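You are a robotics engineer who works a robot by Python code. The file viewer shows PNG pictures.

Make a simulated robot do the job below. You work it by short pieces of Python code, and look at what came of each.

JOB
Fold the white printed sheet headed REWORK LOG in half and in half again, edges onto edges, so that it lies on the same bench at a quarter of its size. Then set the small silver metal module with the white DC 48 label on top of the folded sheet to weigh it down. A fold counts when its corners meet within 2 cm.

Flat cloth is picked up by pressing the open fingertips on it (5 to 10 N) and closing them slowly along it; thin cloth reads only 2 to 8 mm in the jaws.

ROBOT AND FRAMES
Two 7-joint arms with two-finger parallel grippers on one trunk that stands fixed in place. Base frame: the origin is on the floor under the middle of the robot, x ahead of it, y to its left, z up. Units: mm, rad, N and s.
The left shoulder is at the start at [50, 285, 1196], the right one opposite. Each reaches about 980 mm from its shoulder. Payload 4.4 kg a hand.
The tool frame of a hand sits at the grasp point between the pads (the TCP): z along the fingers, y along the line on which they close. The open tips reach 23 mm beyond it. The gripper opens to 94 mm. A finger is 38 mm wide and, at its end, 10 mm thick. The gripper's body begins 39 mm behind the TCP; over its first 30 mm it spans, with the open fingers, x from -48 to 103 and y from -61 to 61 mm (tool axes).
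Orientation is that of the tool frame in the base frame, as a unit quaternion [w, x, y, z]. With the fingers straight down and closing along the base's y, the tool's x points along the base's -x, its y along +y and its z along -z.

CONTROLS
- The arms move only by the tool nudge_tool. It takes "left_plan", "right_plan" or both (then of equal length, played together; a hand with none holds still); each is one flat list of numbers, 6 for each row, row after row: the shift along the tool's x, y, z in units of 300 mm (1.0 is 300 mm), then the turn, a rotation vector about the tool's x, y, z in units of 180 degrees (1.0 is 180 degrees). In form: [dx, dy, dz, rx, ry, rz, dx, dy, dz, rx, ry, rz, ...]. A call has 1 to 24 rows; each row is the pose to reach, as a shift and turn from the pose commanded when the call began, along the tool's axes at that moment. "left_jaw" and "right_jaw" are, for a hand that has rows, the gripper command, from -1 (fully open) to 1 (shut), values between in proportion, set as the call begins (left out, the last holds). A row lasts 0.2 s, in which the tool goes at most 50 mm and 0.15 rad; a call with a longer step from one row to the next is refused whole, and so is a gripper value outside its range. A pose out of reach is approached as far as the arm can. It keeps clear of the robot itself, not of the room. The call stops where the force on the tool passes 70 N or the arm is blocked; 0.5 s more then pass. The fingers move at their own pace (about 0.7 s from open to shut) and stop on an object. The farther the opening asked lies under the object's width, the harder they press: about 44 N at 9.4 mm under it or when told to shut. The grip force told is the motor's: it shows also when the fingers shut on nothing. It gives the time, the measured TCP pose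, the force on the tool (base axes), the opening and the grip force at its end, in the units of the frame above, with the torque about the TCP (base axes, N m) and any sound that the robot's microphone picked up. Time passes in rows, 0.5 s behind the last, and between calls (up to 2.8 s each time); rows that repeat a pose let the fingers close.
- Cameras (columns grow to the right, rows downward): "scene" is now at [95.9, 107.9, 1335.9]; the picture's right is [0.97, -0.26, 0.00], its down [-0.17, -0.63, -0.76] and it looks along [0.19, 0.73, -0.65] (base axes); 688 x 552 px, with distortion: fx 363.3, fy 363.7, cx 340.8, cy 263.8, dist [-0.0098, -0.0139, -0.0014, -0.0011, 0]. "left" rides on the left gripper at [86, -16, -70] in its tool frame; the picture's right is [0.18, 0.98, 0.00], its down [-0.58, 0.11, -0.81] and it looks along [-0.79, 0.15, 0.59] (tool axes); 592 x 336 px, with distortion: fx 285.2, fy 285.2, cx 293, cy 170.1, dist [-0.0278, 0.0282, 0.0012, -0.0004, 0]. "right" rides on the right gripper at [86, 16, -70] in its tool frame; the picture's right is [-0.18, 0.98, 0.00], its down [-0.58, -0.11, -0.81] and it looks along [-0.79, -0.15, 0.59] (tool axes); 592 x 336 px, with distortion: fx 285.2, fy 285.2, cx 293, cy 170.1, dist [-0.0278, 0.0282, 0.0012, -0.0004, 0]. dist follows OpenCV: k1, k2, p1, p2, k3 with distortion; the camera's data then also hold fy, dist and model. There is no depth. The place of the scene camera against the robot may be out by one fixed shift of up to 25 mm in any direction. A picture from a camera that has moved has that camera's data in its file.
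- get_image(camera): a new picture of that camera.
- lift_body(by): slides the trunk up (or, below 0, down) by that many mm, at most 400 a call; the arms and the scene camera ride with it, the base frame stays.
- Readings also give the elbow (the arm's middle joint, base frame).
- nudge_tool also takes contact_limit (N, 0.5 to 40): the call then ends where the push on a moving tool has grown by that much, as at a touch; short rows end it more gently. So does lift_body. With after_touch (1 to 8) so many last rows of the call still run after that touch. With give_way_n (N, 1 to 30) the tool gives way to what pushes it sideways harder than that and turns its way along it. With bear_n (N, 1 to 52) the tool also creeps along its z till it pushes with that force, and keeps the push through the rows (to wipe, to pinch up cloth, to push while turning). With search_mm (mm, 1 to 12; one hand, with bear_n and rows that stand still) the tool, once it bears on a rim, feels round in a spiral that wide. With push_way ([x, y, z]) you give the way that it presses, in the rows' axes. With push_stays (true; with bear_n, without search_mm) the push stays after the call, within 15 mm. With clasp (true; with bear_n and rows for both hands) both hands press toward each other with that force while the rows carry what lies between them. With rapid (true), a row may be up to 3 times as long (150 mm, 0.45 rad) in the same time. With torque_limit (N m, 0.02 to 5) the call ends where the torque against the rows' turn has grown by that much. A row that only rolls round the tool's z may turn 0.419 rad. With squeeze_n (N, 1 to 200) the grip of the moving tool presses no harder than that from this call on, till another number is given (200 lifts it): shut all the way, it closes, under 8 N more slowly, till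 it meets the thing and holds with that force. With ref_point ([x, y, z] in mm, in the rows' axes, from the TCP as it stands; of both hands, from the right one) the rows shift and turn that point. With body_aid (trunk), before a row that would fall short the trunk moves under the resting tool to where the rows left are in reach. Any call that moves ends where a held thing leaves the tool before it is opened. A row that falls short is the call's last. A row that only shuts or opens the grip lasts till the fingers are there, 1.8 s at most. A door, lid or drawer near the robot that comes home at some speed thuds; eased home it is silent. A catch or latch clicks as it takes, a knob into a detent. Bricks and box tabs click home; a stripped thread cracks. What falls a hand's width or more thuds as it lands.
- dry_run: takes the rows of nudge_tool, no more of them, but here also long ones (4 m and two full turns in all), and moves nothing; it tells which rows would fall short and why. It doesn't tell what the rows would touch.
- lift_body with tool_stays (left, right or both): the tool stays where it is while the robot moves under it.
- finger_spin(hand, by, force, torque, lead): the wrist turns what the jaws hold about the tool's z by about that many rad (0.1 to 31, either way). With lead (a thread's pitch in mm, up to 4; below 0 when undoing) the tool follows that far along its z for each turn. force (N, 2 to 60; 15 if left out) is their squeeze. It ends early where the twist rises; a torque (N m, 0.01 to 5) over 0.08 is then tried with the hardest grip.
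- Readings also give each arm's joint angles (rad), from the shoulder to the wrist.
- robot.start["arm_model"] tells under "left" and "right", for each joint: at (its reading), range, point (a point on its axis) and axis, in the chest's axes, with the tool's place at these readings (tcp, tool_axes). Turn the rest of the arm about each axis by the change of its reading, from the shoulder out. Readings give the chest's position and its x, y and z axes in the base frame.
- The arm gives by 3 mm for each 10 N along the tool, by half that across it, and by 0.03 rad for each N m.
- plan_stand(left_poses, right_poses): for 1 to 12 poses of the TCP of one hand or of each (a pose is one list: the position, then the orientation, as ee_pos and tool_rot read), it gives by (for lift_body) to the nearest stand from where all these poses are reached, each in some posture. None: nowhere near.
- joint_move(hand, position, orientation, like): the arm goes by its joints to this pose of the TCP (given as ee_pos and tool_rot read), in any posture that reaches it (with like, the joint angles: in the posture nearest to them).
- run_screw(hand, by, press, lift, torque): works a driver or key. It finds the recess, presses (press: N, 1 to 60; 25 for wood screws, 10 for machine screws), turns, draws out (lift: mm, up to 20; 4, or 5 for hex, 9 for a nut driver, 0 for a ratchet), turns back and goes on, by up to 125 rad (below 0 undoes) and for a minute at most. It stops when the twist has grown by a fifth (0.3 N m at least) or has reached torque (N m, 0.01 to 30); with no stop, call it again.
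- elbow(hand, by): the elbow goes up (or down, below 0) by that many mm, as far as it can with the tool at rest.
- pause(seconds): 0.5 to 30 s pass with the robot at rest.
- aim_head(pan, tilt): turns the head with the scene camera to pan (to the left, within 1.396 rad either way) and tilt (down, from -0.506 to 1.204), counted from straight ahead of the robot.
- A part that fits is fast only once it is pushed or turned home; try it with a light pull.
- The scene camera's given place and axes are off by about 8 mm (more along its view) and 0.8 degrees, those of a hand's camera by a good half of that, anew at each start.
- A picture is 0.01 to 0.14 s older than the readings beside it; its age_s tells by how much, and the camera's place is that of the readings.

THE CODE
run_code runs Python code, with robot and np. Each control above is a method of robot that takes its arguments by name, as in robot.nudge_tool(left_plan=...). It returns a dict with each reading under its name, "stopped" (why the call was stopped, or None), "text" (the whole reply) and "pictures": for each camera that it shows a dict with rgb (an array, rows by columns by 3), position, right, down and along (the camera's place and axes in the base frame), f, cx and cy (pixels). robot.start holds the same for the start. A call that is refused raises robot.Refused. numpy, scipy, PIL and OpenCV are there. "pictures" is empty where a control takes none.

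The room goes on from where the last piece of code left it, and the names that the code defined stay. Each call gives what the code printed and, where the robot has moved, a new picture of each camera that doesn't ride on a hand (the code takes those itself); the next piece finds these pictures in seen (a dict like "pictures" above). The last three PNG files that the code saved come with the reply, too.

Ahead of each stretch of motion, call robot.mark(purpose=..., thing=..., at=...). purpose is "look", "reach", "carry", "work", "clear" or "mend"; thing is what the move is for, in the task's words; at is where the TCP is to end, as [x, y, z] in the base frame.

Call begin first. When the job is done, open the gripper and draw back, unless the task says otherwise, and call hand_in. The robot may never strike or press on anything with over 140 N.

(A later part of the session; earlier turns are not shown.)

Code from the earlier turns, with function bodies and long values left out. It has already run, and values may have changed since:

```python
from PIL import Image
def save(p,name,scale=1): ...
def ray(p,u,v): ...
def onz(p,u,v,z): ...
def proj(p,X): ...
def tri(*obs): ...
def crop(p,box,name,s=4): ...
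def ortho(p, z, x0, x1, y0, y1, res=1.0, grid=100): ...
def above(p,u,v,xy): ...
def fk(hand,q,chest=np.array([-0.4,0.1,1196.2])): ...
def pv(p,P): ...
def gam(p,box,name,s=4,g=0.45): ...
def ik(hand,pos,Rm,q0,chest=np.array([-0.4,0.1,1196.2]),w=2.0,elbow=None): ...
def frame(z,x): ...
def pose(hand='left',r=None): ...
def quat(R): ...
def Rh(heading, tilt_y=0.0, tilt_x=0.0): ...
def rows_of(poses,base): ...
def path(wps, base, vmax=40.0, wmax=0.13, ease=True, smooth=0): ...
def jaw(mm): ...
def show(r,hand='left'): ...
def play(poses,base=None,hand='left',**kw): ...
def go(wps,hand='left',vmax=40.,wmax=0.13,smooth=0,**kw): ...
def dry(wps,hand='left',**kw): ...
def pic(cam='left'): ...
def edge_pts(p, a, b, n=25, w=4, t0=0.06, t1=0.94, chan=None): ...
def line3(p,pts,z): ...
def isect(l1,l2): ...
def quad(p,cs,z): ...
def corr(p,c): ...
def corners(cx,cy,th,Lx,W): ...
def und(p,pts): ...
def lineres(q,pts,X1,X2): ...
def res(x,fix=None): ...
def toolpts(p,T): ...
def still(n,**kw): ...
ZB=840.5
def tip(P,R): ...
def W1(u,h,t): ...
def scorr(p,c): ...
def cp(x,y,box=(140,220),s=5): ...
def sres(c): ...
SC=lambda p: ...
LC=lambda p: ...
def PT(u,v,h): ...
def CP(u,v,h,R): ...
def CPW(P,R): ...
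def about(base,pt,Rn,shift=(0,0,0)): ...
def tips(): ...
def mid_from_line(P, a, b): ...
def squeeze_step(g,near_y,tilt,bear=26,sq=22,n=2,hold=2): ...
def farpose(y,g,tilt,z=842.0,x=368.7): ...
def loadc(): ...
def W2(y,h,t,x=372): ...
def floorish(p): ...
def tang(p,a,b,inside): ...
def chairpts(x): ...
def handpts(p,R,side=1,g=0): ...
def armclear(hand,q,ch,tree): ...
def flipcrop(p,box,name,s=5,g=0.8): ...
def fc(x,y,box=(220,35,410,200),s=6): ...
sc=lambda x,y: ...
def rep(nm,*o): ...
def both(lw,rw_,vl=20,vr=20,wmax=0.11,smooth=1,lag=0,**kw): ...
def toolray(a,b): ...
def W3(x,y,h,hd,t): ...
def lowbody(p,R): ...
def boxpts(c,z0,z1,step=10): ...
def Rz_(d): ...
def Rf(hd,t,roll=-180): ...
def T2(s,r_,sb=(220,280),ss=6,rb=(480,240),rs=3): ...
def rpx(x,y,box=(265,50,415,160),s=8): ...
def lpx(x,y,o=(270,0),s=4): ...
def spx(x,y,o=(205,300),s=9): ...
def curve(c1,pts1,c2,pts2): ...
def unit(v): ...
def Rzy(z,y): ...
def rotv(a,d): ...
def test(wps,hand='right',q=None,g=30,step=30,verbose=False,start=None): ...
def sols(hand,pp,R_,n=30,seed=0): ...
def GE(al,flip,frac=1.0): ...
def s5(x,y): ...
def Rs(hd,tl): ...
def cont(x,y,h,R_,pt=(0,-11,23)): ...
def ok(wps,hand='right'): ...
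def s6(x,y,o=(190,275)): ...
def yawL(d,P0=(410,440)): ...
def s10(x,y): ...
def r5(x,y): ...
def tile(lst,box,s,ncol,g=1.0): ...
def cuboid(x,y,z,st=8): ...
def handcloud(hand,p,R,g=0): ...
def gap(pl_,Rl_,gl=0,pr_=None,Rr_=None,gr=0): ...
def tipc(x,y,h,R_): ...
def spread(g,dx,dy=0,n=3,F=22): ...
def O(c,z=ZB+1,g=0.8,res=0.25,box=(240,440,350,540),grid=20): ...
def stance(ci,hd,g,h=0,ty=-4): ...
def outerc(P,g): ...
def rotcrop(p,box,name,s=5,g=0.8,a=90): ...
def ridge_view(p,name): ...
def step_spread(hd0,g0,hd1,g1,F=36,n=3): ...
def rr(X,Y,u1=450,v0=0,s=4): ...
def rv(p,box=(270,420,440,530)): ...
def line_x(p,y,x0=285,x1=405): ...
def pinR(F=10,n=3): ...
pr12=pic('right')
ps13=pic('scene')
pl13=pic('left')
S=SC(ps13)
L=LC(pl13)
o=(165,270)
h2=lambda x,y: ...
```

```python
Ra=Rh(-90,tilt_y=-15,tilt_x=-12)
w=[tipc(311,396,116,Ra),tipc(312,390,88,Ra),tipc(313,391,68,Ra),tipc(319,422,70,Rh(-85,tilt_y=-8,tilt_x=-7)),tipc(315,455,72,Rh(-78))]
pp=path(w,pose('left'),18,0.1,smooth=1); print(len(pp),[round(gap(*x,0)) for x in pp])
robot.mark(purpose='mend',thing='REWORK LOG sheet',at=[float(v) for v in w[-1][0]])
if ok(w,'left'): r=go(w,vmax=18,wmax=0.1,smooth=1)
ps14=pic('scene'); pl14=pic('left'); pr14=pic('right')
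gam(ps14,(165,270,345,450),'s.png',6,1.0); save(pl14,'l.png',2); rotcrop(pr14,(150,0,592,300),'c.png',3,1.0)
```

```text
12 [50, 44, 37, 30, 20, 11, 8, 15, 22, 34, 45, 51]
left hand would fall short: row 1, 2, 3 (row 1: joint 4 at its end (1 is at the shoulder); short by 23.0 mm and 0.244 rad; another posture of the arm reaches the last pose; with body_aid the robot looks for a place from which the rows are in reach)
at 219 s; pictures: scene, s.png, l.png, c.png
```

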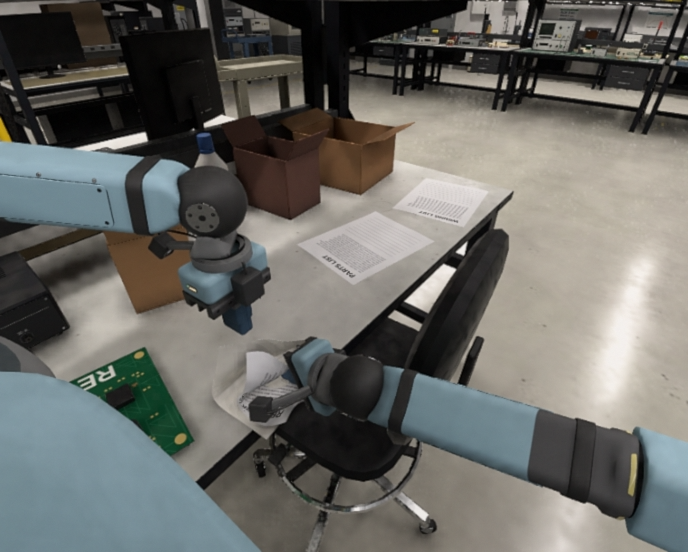

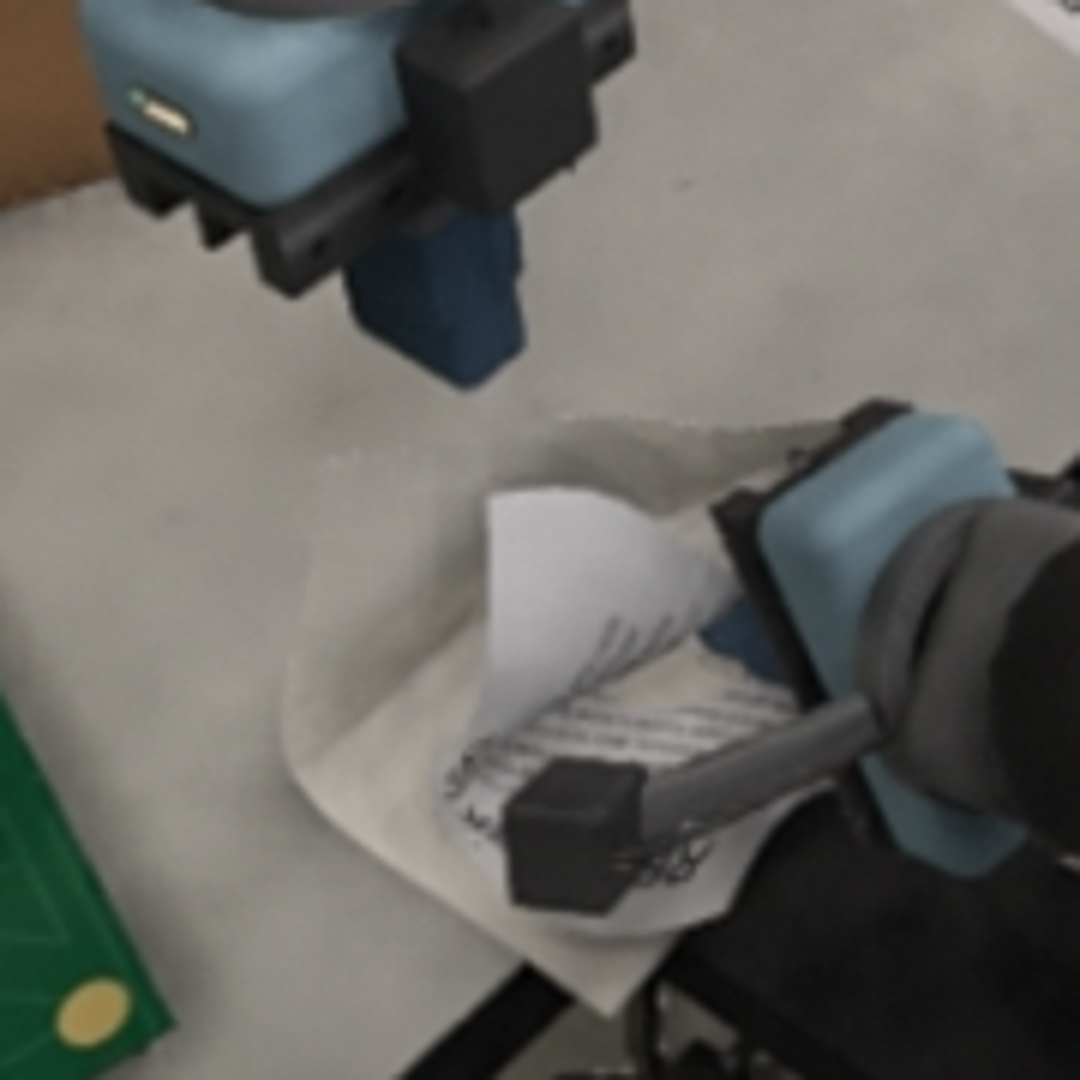

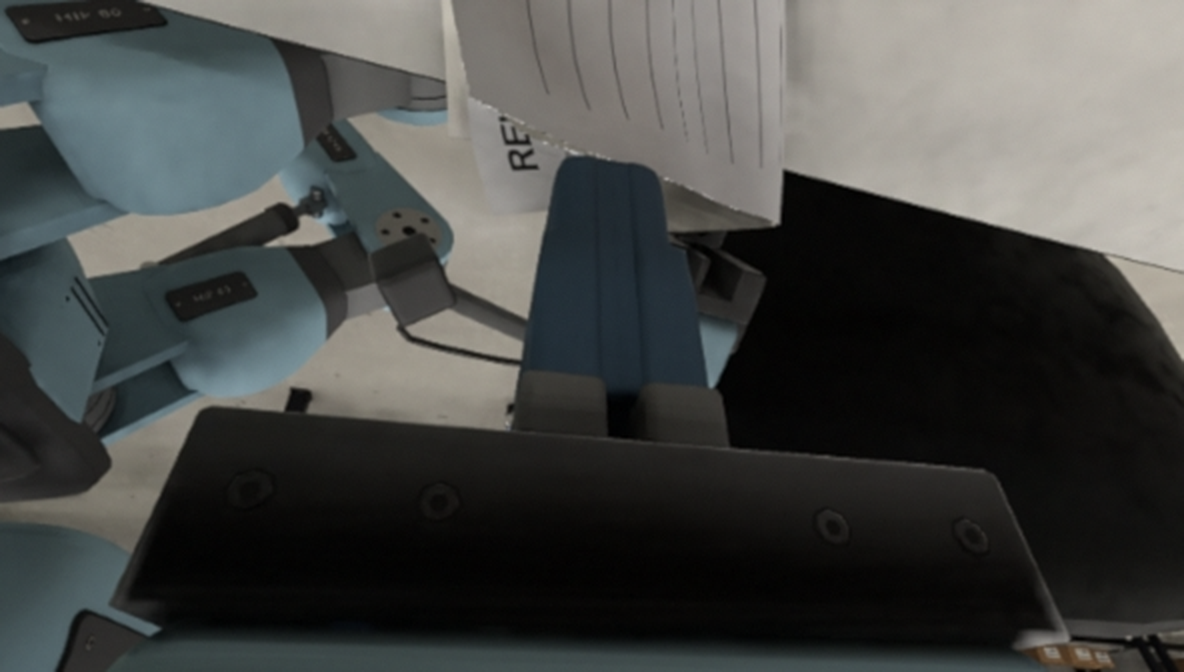

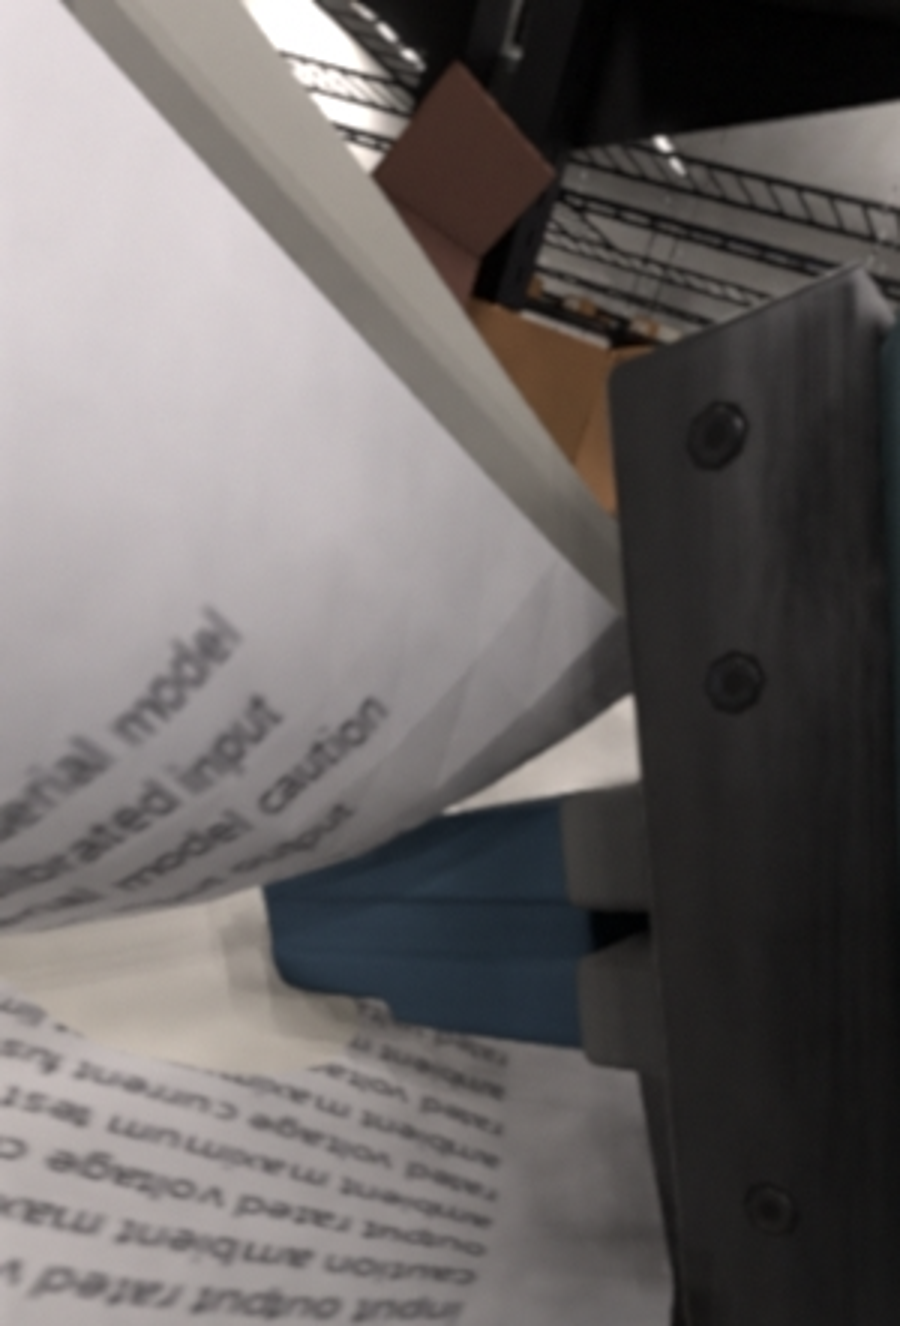

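```python
Ra=Rh(-95,tilt_y=-24,tilt_x=-2)
w=[tipc(310,394,114,Ra),tipc(310,388,88,Ra),tipc(311,389,68,Ra),tipc(319,422,70,Rh(-85,tilt_y=-12)),tipc(315,455,72,Rh(-78))]
pp=path(w,pose('left'),18,0.1,smooth=1); print(len(pp),[round(gap(*x,0)) for x in pp])
if ok(pp,'left'):
    r=go(w,vmax=18,wmax=0.1,smooth=1)
    ps14=pic('scene'); pl14=pic('left'); pr14=pic('right')
    gam(ps14,(165,270,345,450),'s.png',6,1.0); save(pl14,'l.png',2); rotcrop(pr14,(150,0,592,300),'c.png',3,1.0)
```

```text
14 [51, 46, 40, 35, 29, 21, 14, 6, 15, 16, 24, 35, 45, 51]
every row is in reach
t 222.6 stopped None pos [317.0, 454.4, 937.4] F [-0.4, -0.8, 0.1] T [-0.03, -0.04, 0.0] open 0.0 grip 23.5 elbow [27.3, 702.7, 1221.4] q [0.703, 1.728, -1.03, 2.423, 1.412, -1.267, -0.609] chest z 1176.3
  > left joints allow a turn about the tool's z of: [2.269, -3.491]
at 223 s; pictures: scene, s.png, l.png, c.png
```

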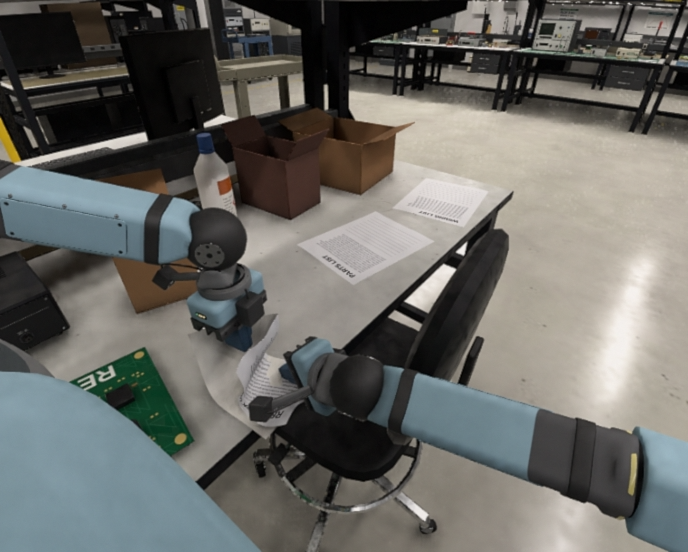

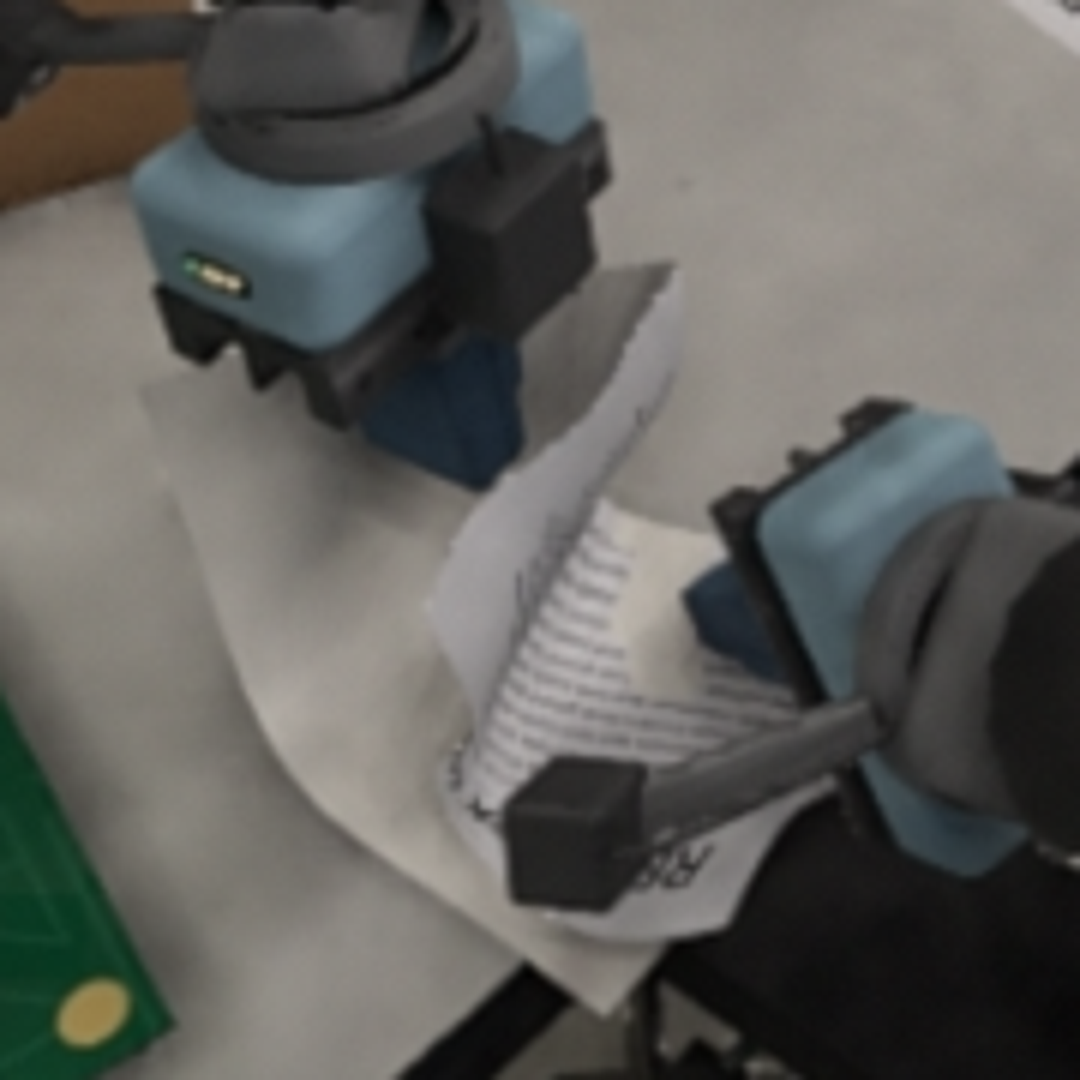

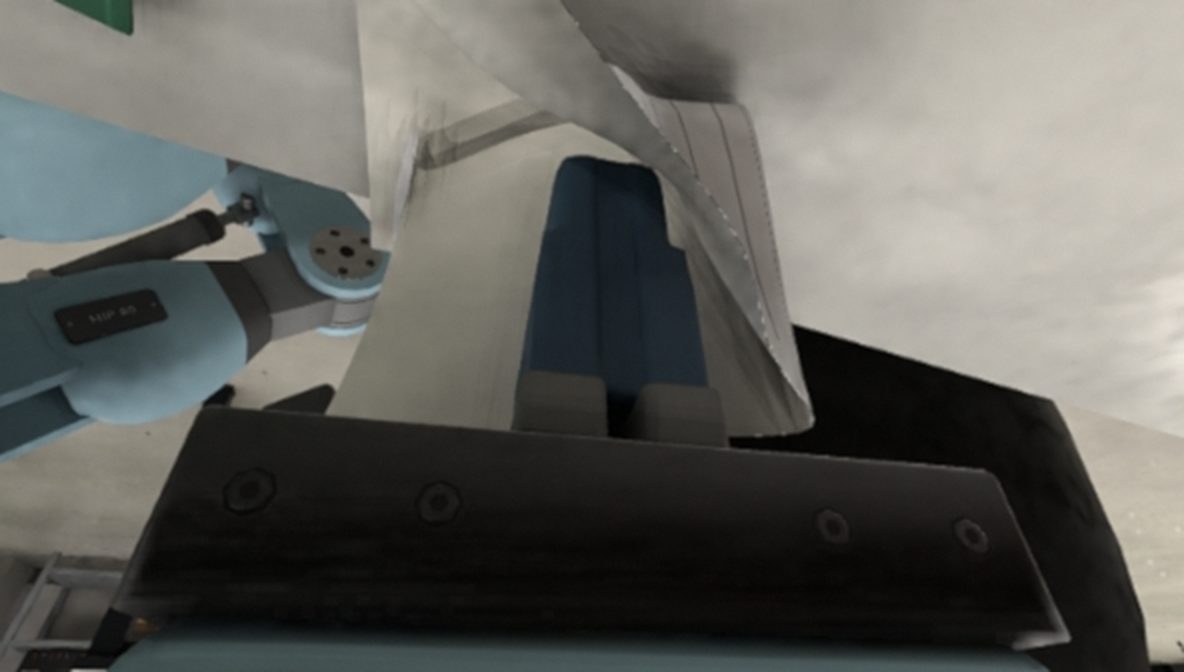

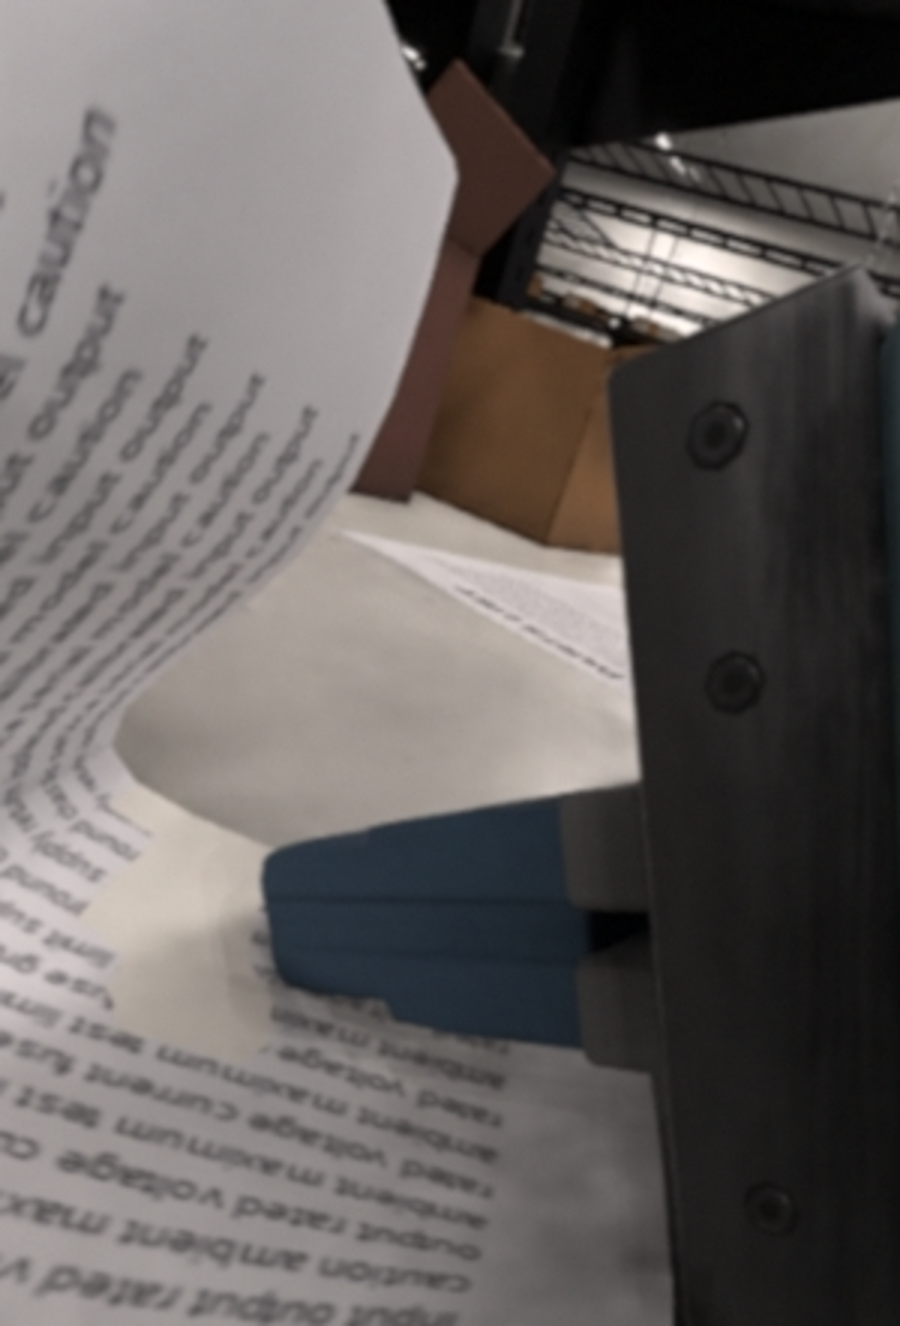

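```python
R=Rh(-82); w=[]
for a in (62,42,22,4):
    rad=76; w.append(tipc(314,462+rad*np.cos(np.radians(a))-19,rad*np.sin(np.radians(a)),R))
robot.mark(purpose='mend',thing='REWORK LOG sheet',at=[float(v) for v in w[-1][0]])
if ok(w,'left'):
    r=go(w,vmax=16,wmax=0.1,smooth=0)
    ps15=pic('scene'); pl15=pic('left'); pr15=pic('right')
    gam(ps15,(165,270,345,450),'s.png',6,1.0); save(pl15,'l.png',2); rotcrop(pr15,(150,0,592,300),'c.png',3,1.0)
```

```text
every row is in reach
t 225.3 stopped None pos [314.0, 519.4, 871.1] F [0.8, -2.3, 7.9] T [-0.12, -0.16, -0.04] open 0.0 grip 23.4 elbow [16.1, 700.7, 1233.8] q [0.648, 1.772, -1.199, 2.272, 1.326, -1.052, -0.834] chest z 1176.9
  > left joints allow a turn about the tool's z of: [2.094, -3.84]
at 225 s; pictures: scene, s.png, l.png, c.png
```

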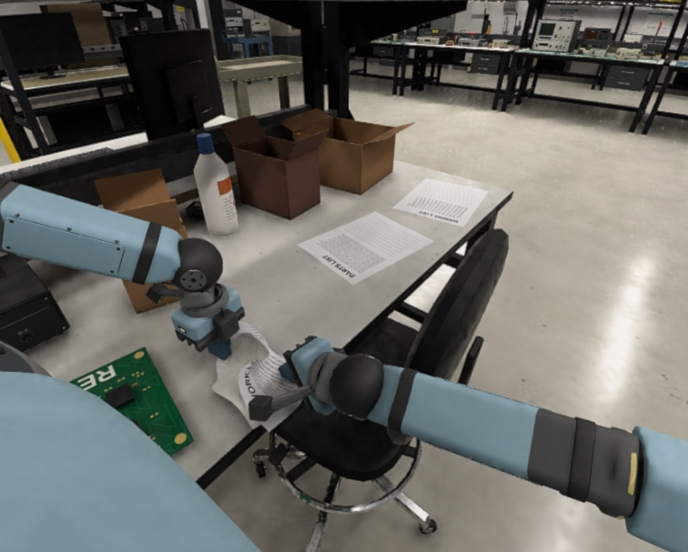

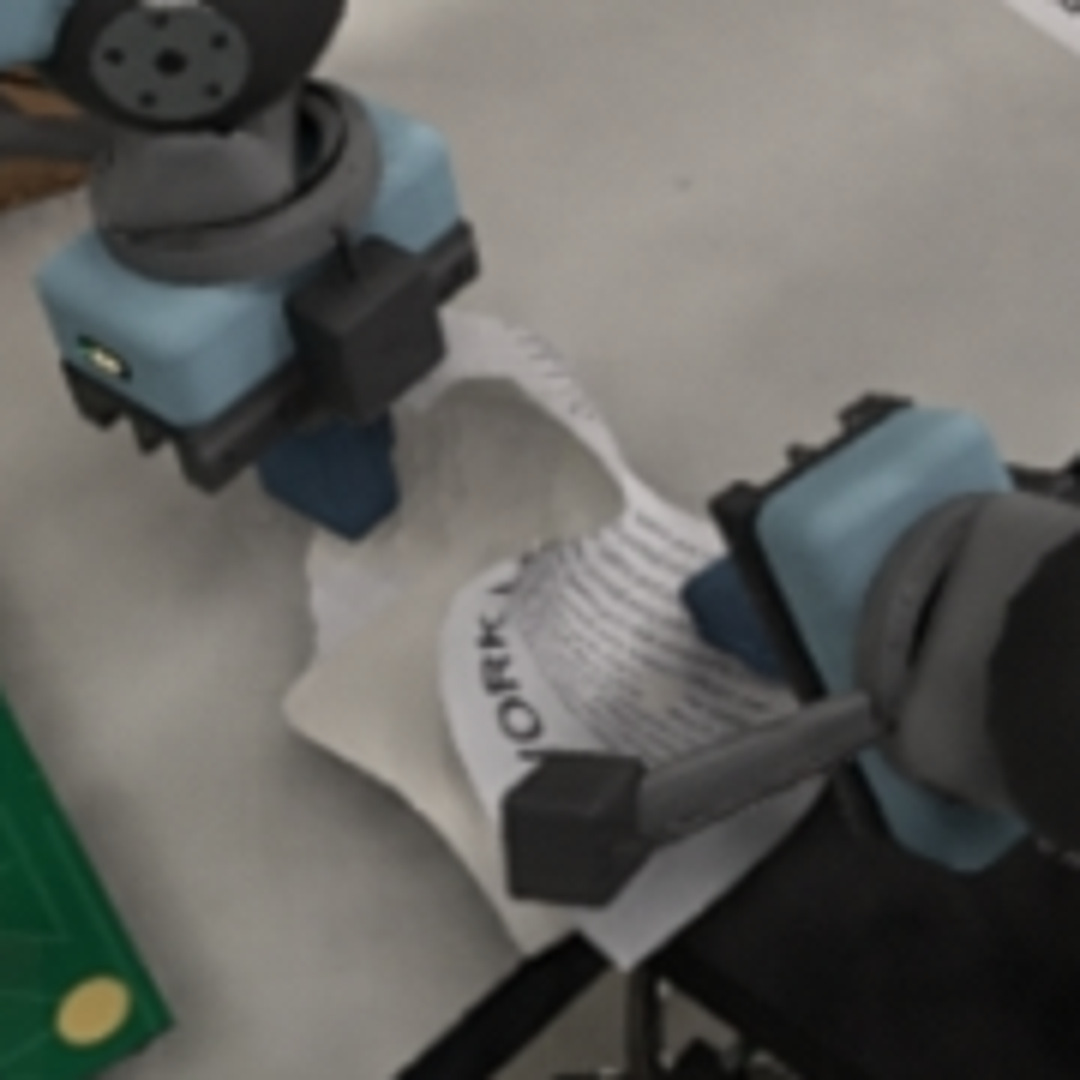

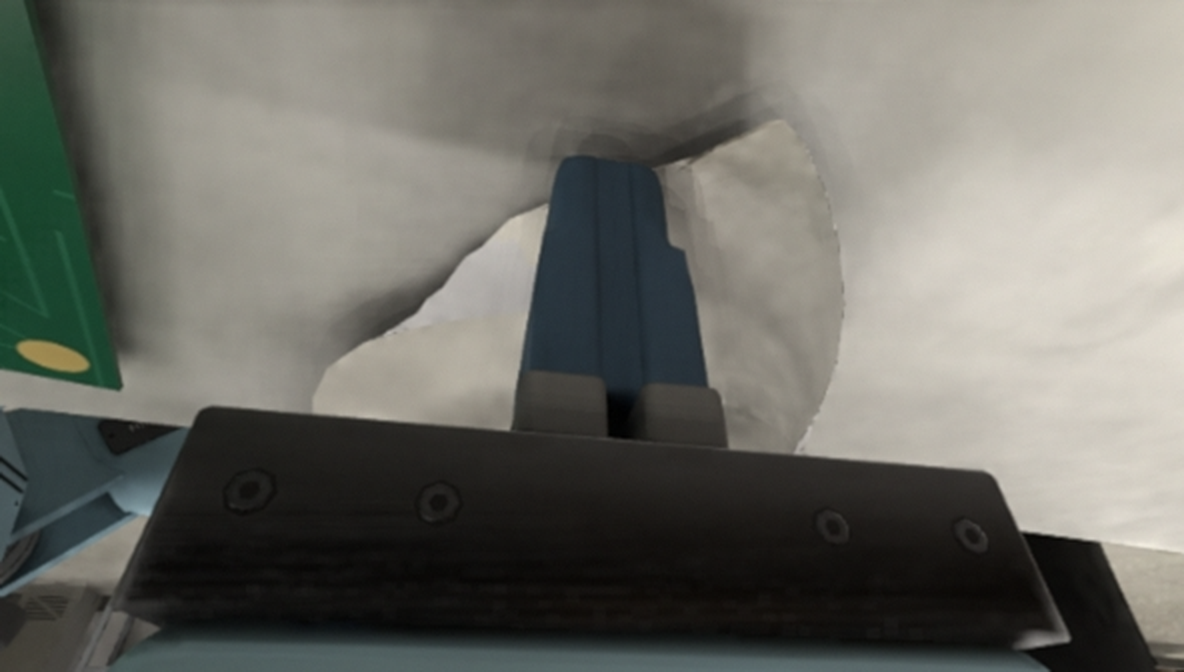

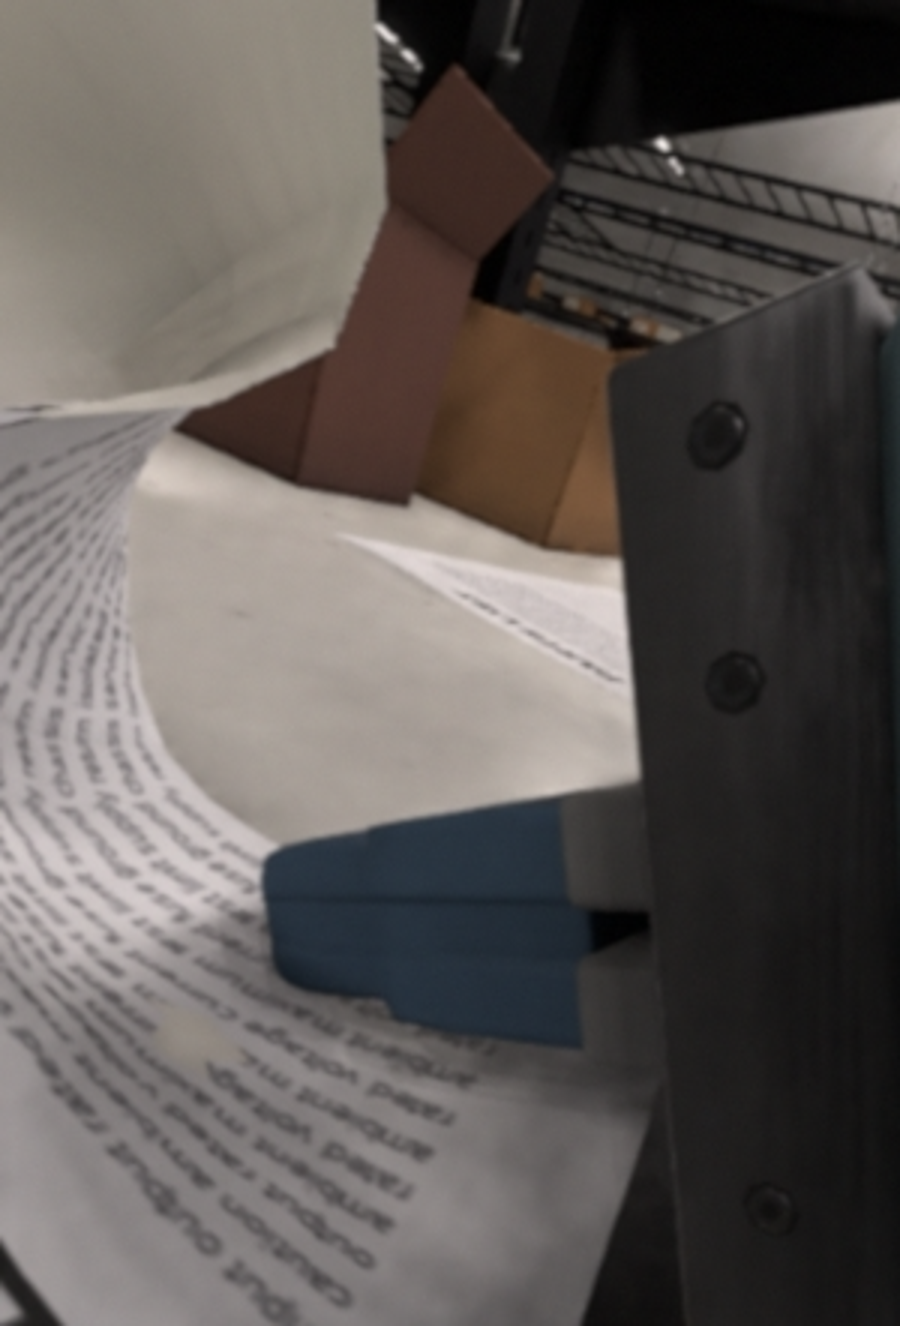

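```python
S=SC(ps15); L=LC(pl15)
for nm,a,b in [('crease end',(287,712),(314,402)),('notch',(315,655),(395,330)),('p',(308,560),(490,240)),('tip',(320,528),(520,213))]:
    print(nm,tri((S,*s6(*a,o)),(L,*h2(*b))))
print(curve(S,[s6(*a,o) for a in [(470,310),(520,322),(560,360),(600,420),(630,480)]],L,[h2(*b) for b in [(780,120),(820,180),(843,290),(835,370),(800,450)]]))
im=Image.fromarray(pl15['rgb']).crop((130,30,450,240)); a=np.array(im).astype(float); a=np.clip((a-110)/(230-110),0,1)*255; Image.fromarray(a.astype('u1')).resize((1280,840),Image.BICUBIC).save('l.png')
a=np.array(Image.fromarray(ps15['rgb']).crop((200,310,290,440))).astype(float); a=np.clip((a-80)/(200-80),0,1)*255; Image.fromarray(a.astype('u1')).resize((900,1300),Image.BICUBIC).save('s.png'); save(pr15,'r.png',2)
```

```text
crease end (array([258.95, 454.52, 865.02]), [array([-0.,  0.]), array([0.1, 0.1])])
notch (array([276.91, 474.55, 851.8 ]), [array([-0.5,  0.3]), array([1.4, 0.6])])
p (array([295.48, 507.81, 846.06]), [array([-0.7,  0.5]), array([2.6, 1.3])])
tip (array([302.5 , 515.88, 844.75]), [array([-1.7,  1.4]), array([6.9, 3.7])])
   [364. 512. 890.] 0.9 3.98
   [372. 501. 884.] 1.5 4.0
   [387. 508. 854.] 0.0 2.67
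   [398. 508. 820.] 0.1 1.69
   [404. 507. 788.] 0.1 1.15
[[363.71 511.59 889.63]
 [372.49 501.38 884.37]
 [387.21 507.55 854.37]
 [397.5  508.05 819.51]
 [403.66 506.51 787.78]]
at 225 s; pictures: l.png, s.png, r.png
```

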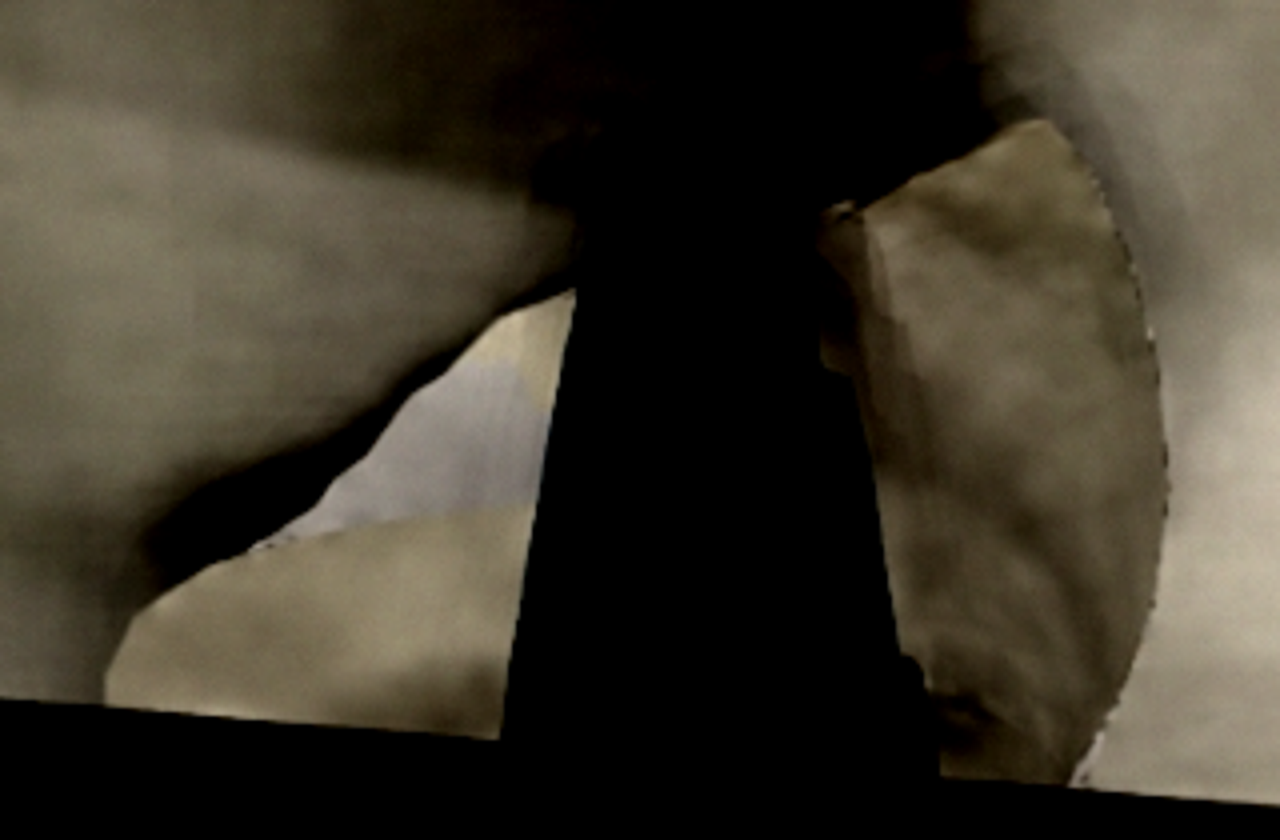

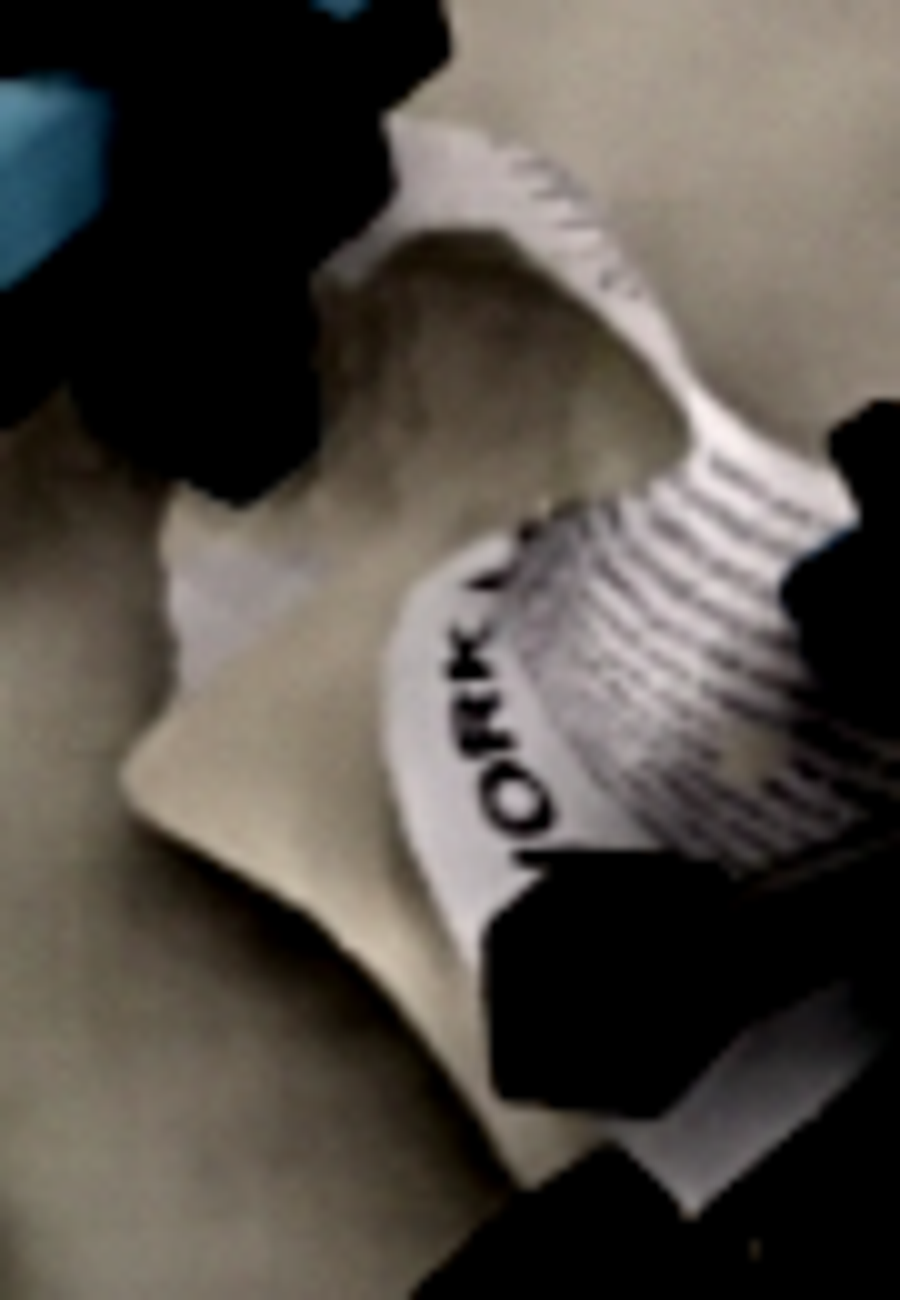

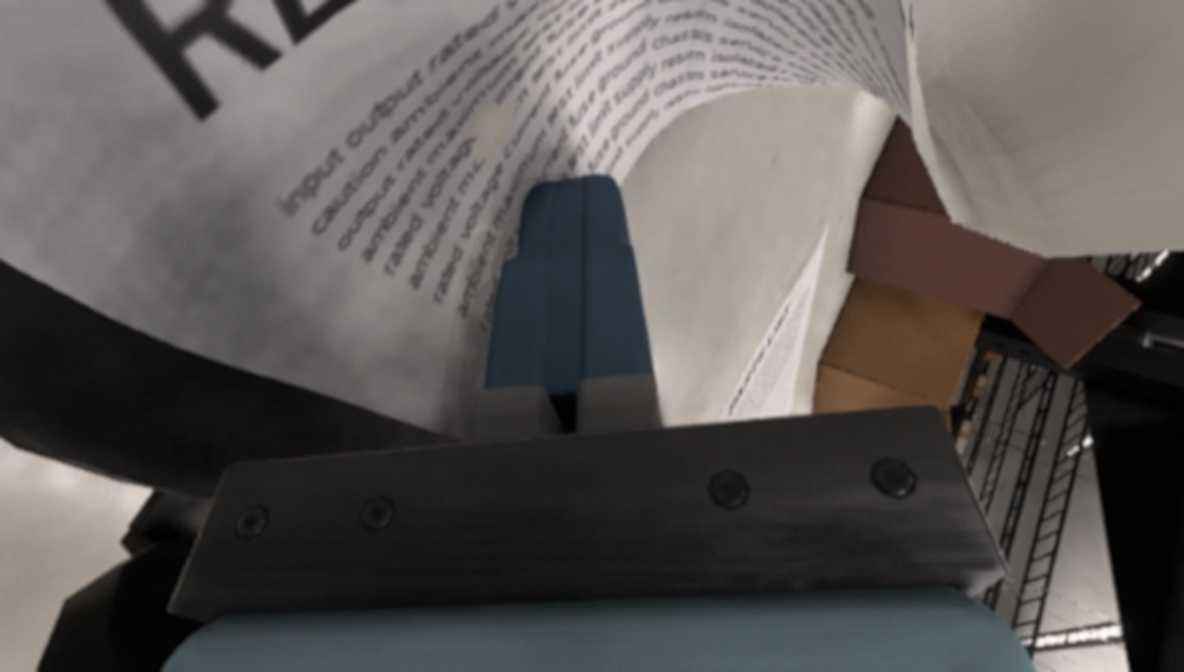

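```python
R=Rh(-82); w=[tipc(314,514,28,R),tipc(314,499,51,R)]
robot.mark(purpose='mend',thing='REWORK LOG sheet',at=[float(v) for v in w[-1][0]])
r=go(w,vmax=14)
ps16=pic('scene'); pl16=pic('left'); pr16=pic('right')
gam(ps16,(165,270,345,450),'s.png',6,1.0); save(pl16,'l.png',2); rotcrop(pr16,(150,0,592,300),'c.png',3,1.0)
```

```text
t 226.6 stopped None pos [313.0, 498.4, 911.1] F [0.0, -0.2, 0.4] T [0.0, -0.02, 0.02] open 0.0 grip 23.7 elbow [11.3, 700.5, 1240.0] q [0.684, 1.791, -1.121, 2.344, 1.391, -1.161, -0.791] chest z 1176.9
  > left joints allow a turn about the tool's z of: [2.094, -3.665]
at 227 s; pictures: scene, s.png, l.png, c.png
```

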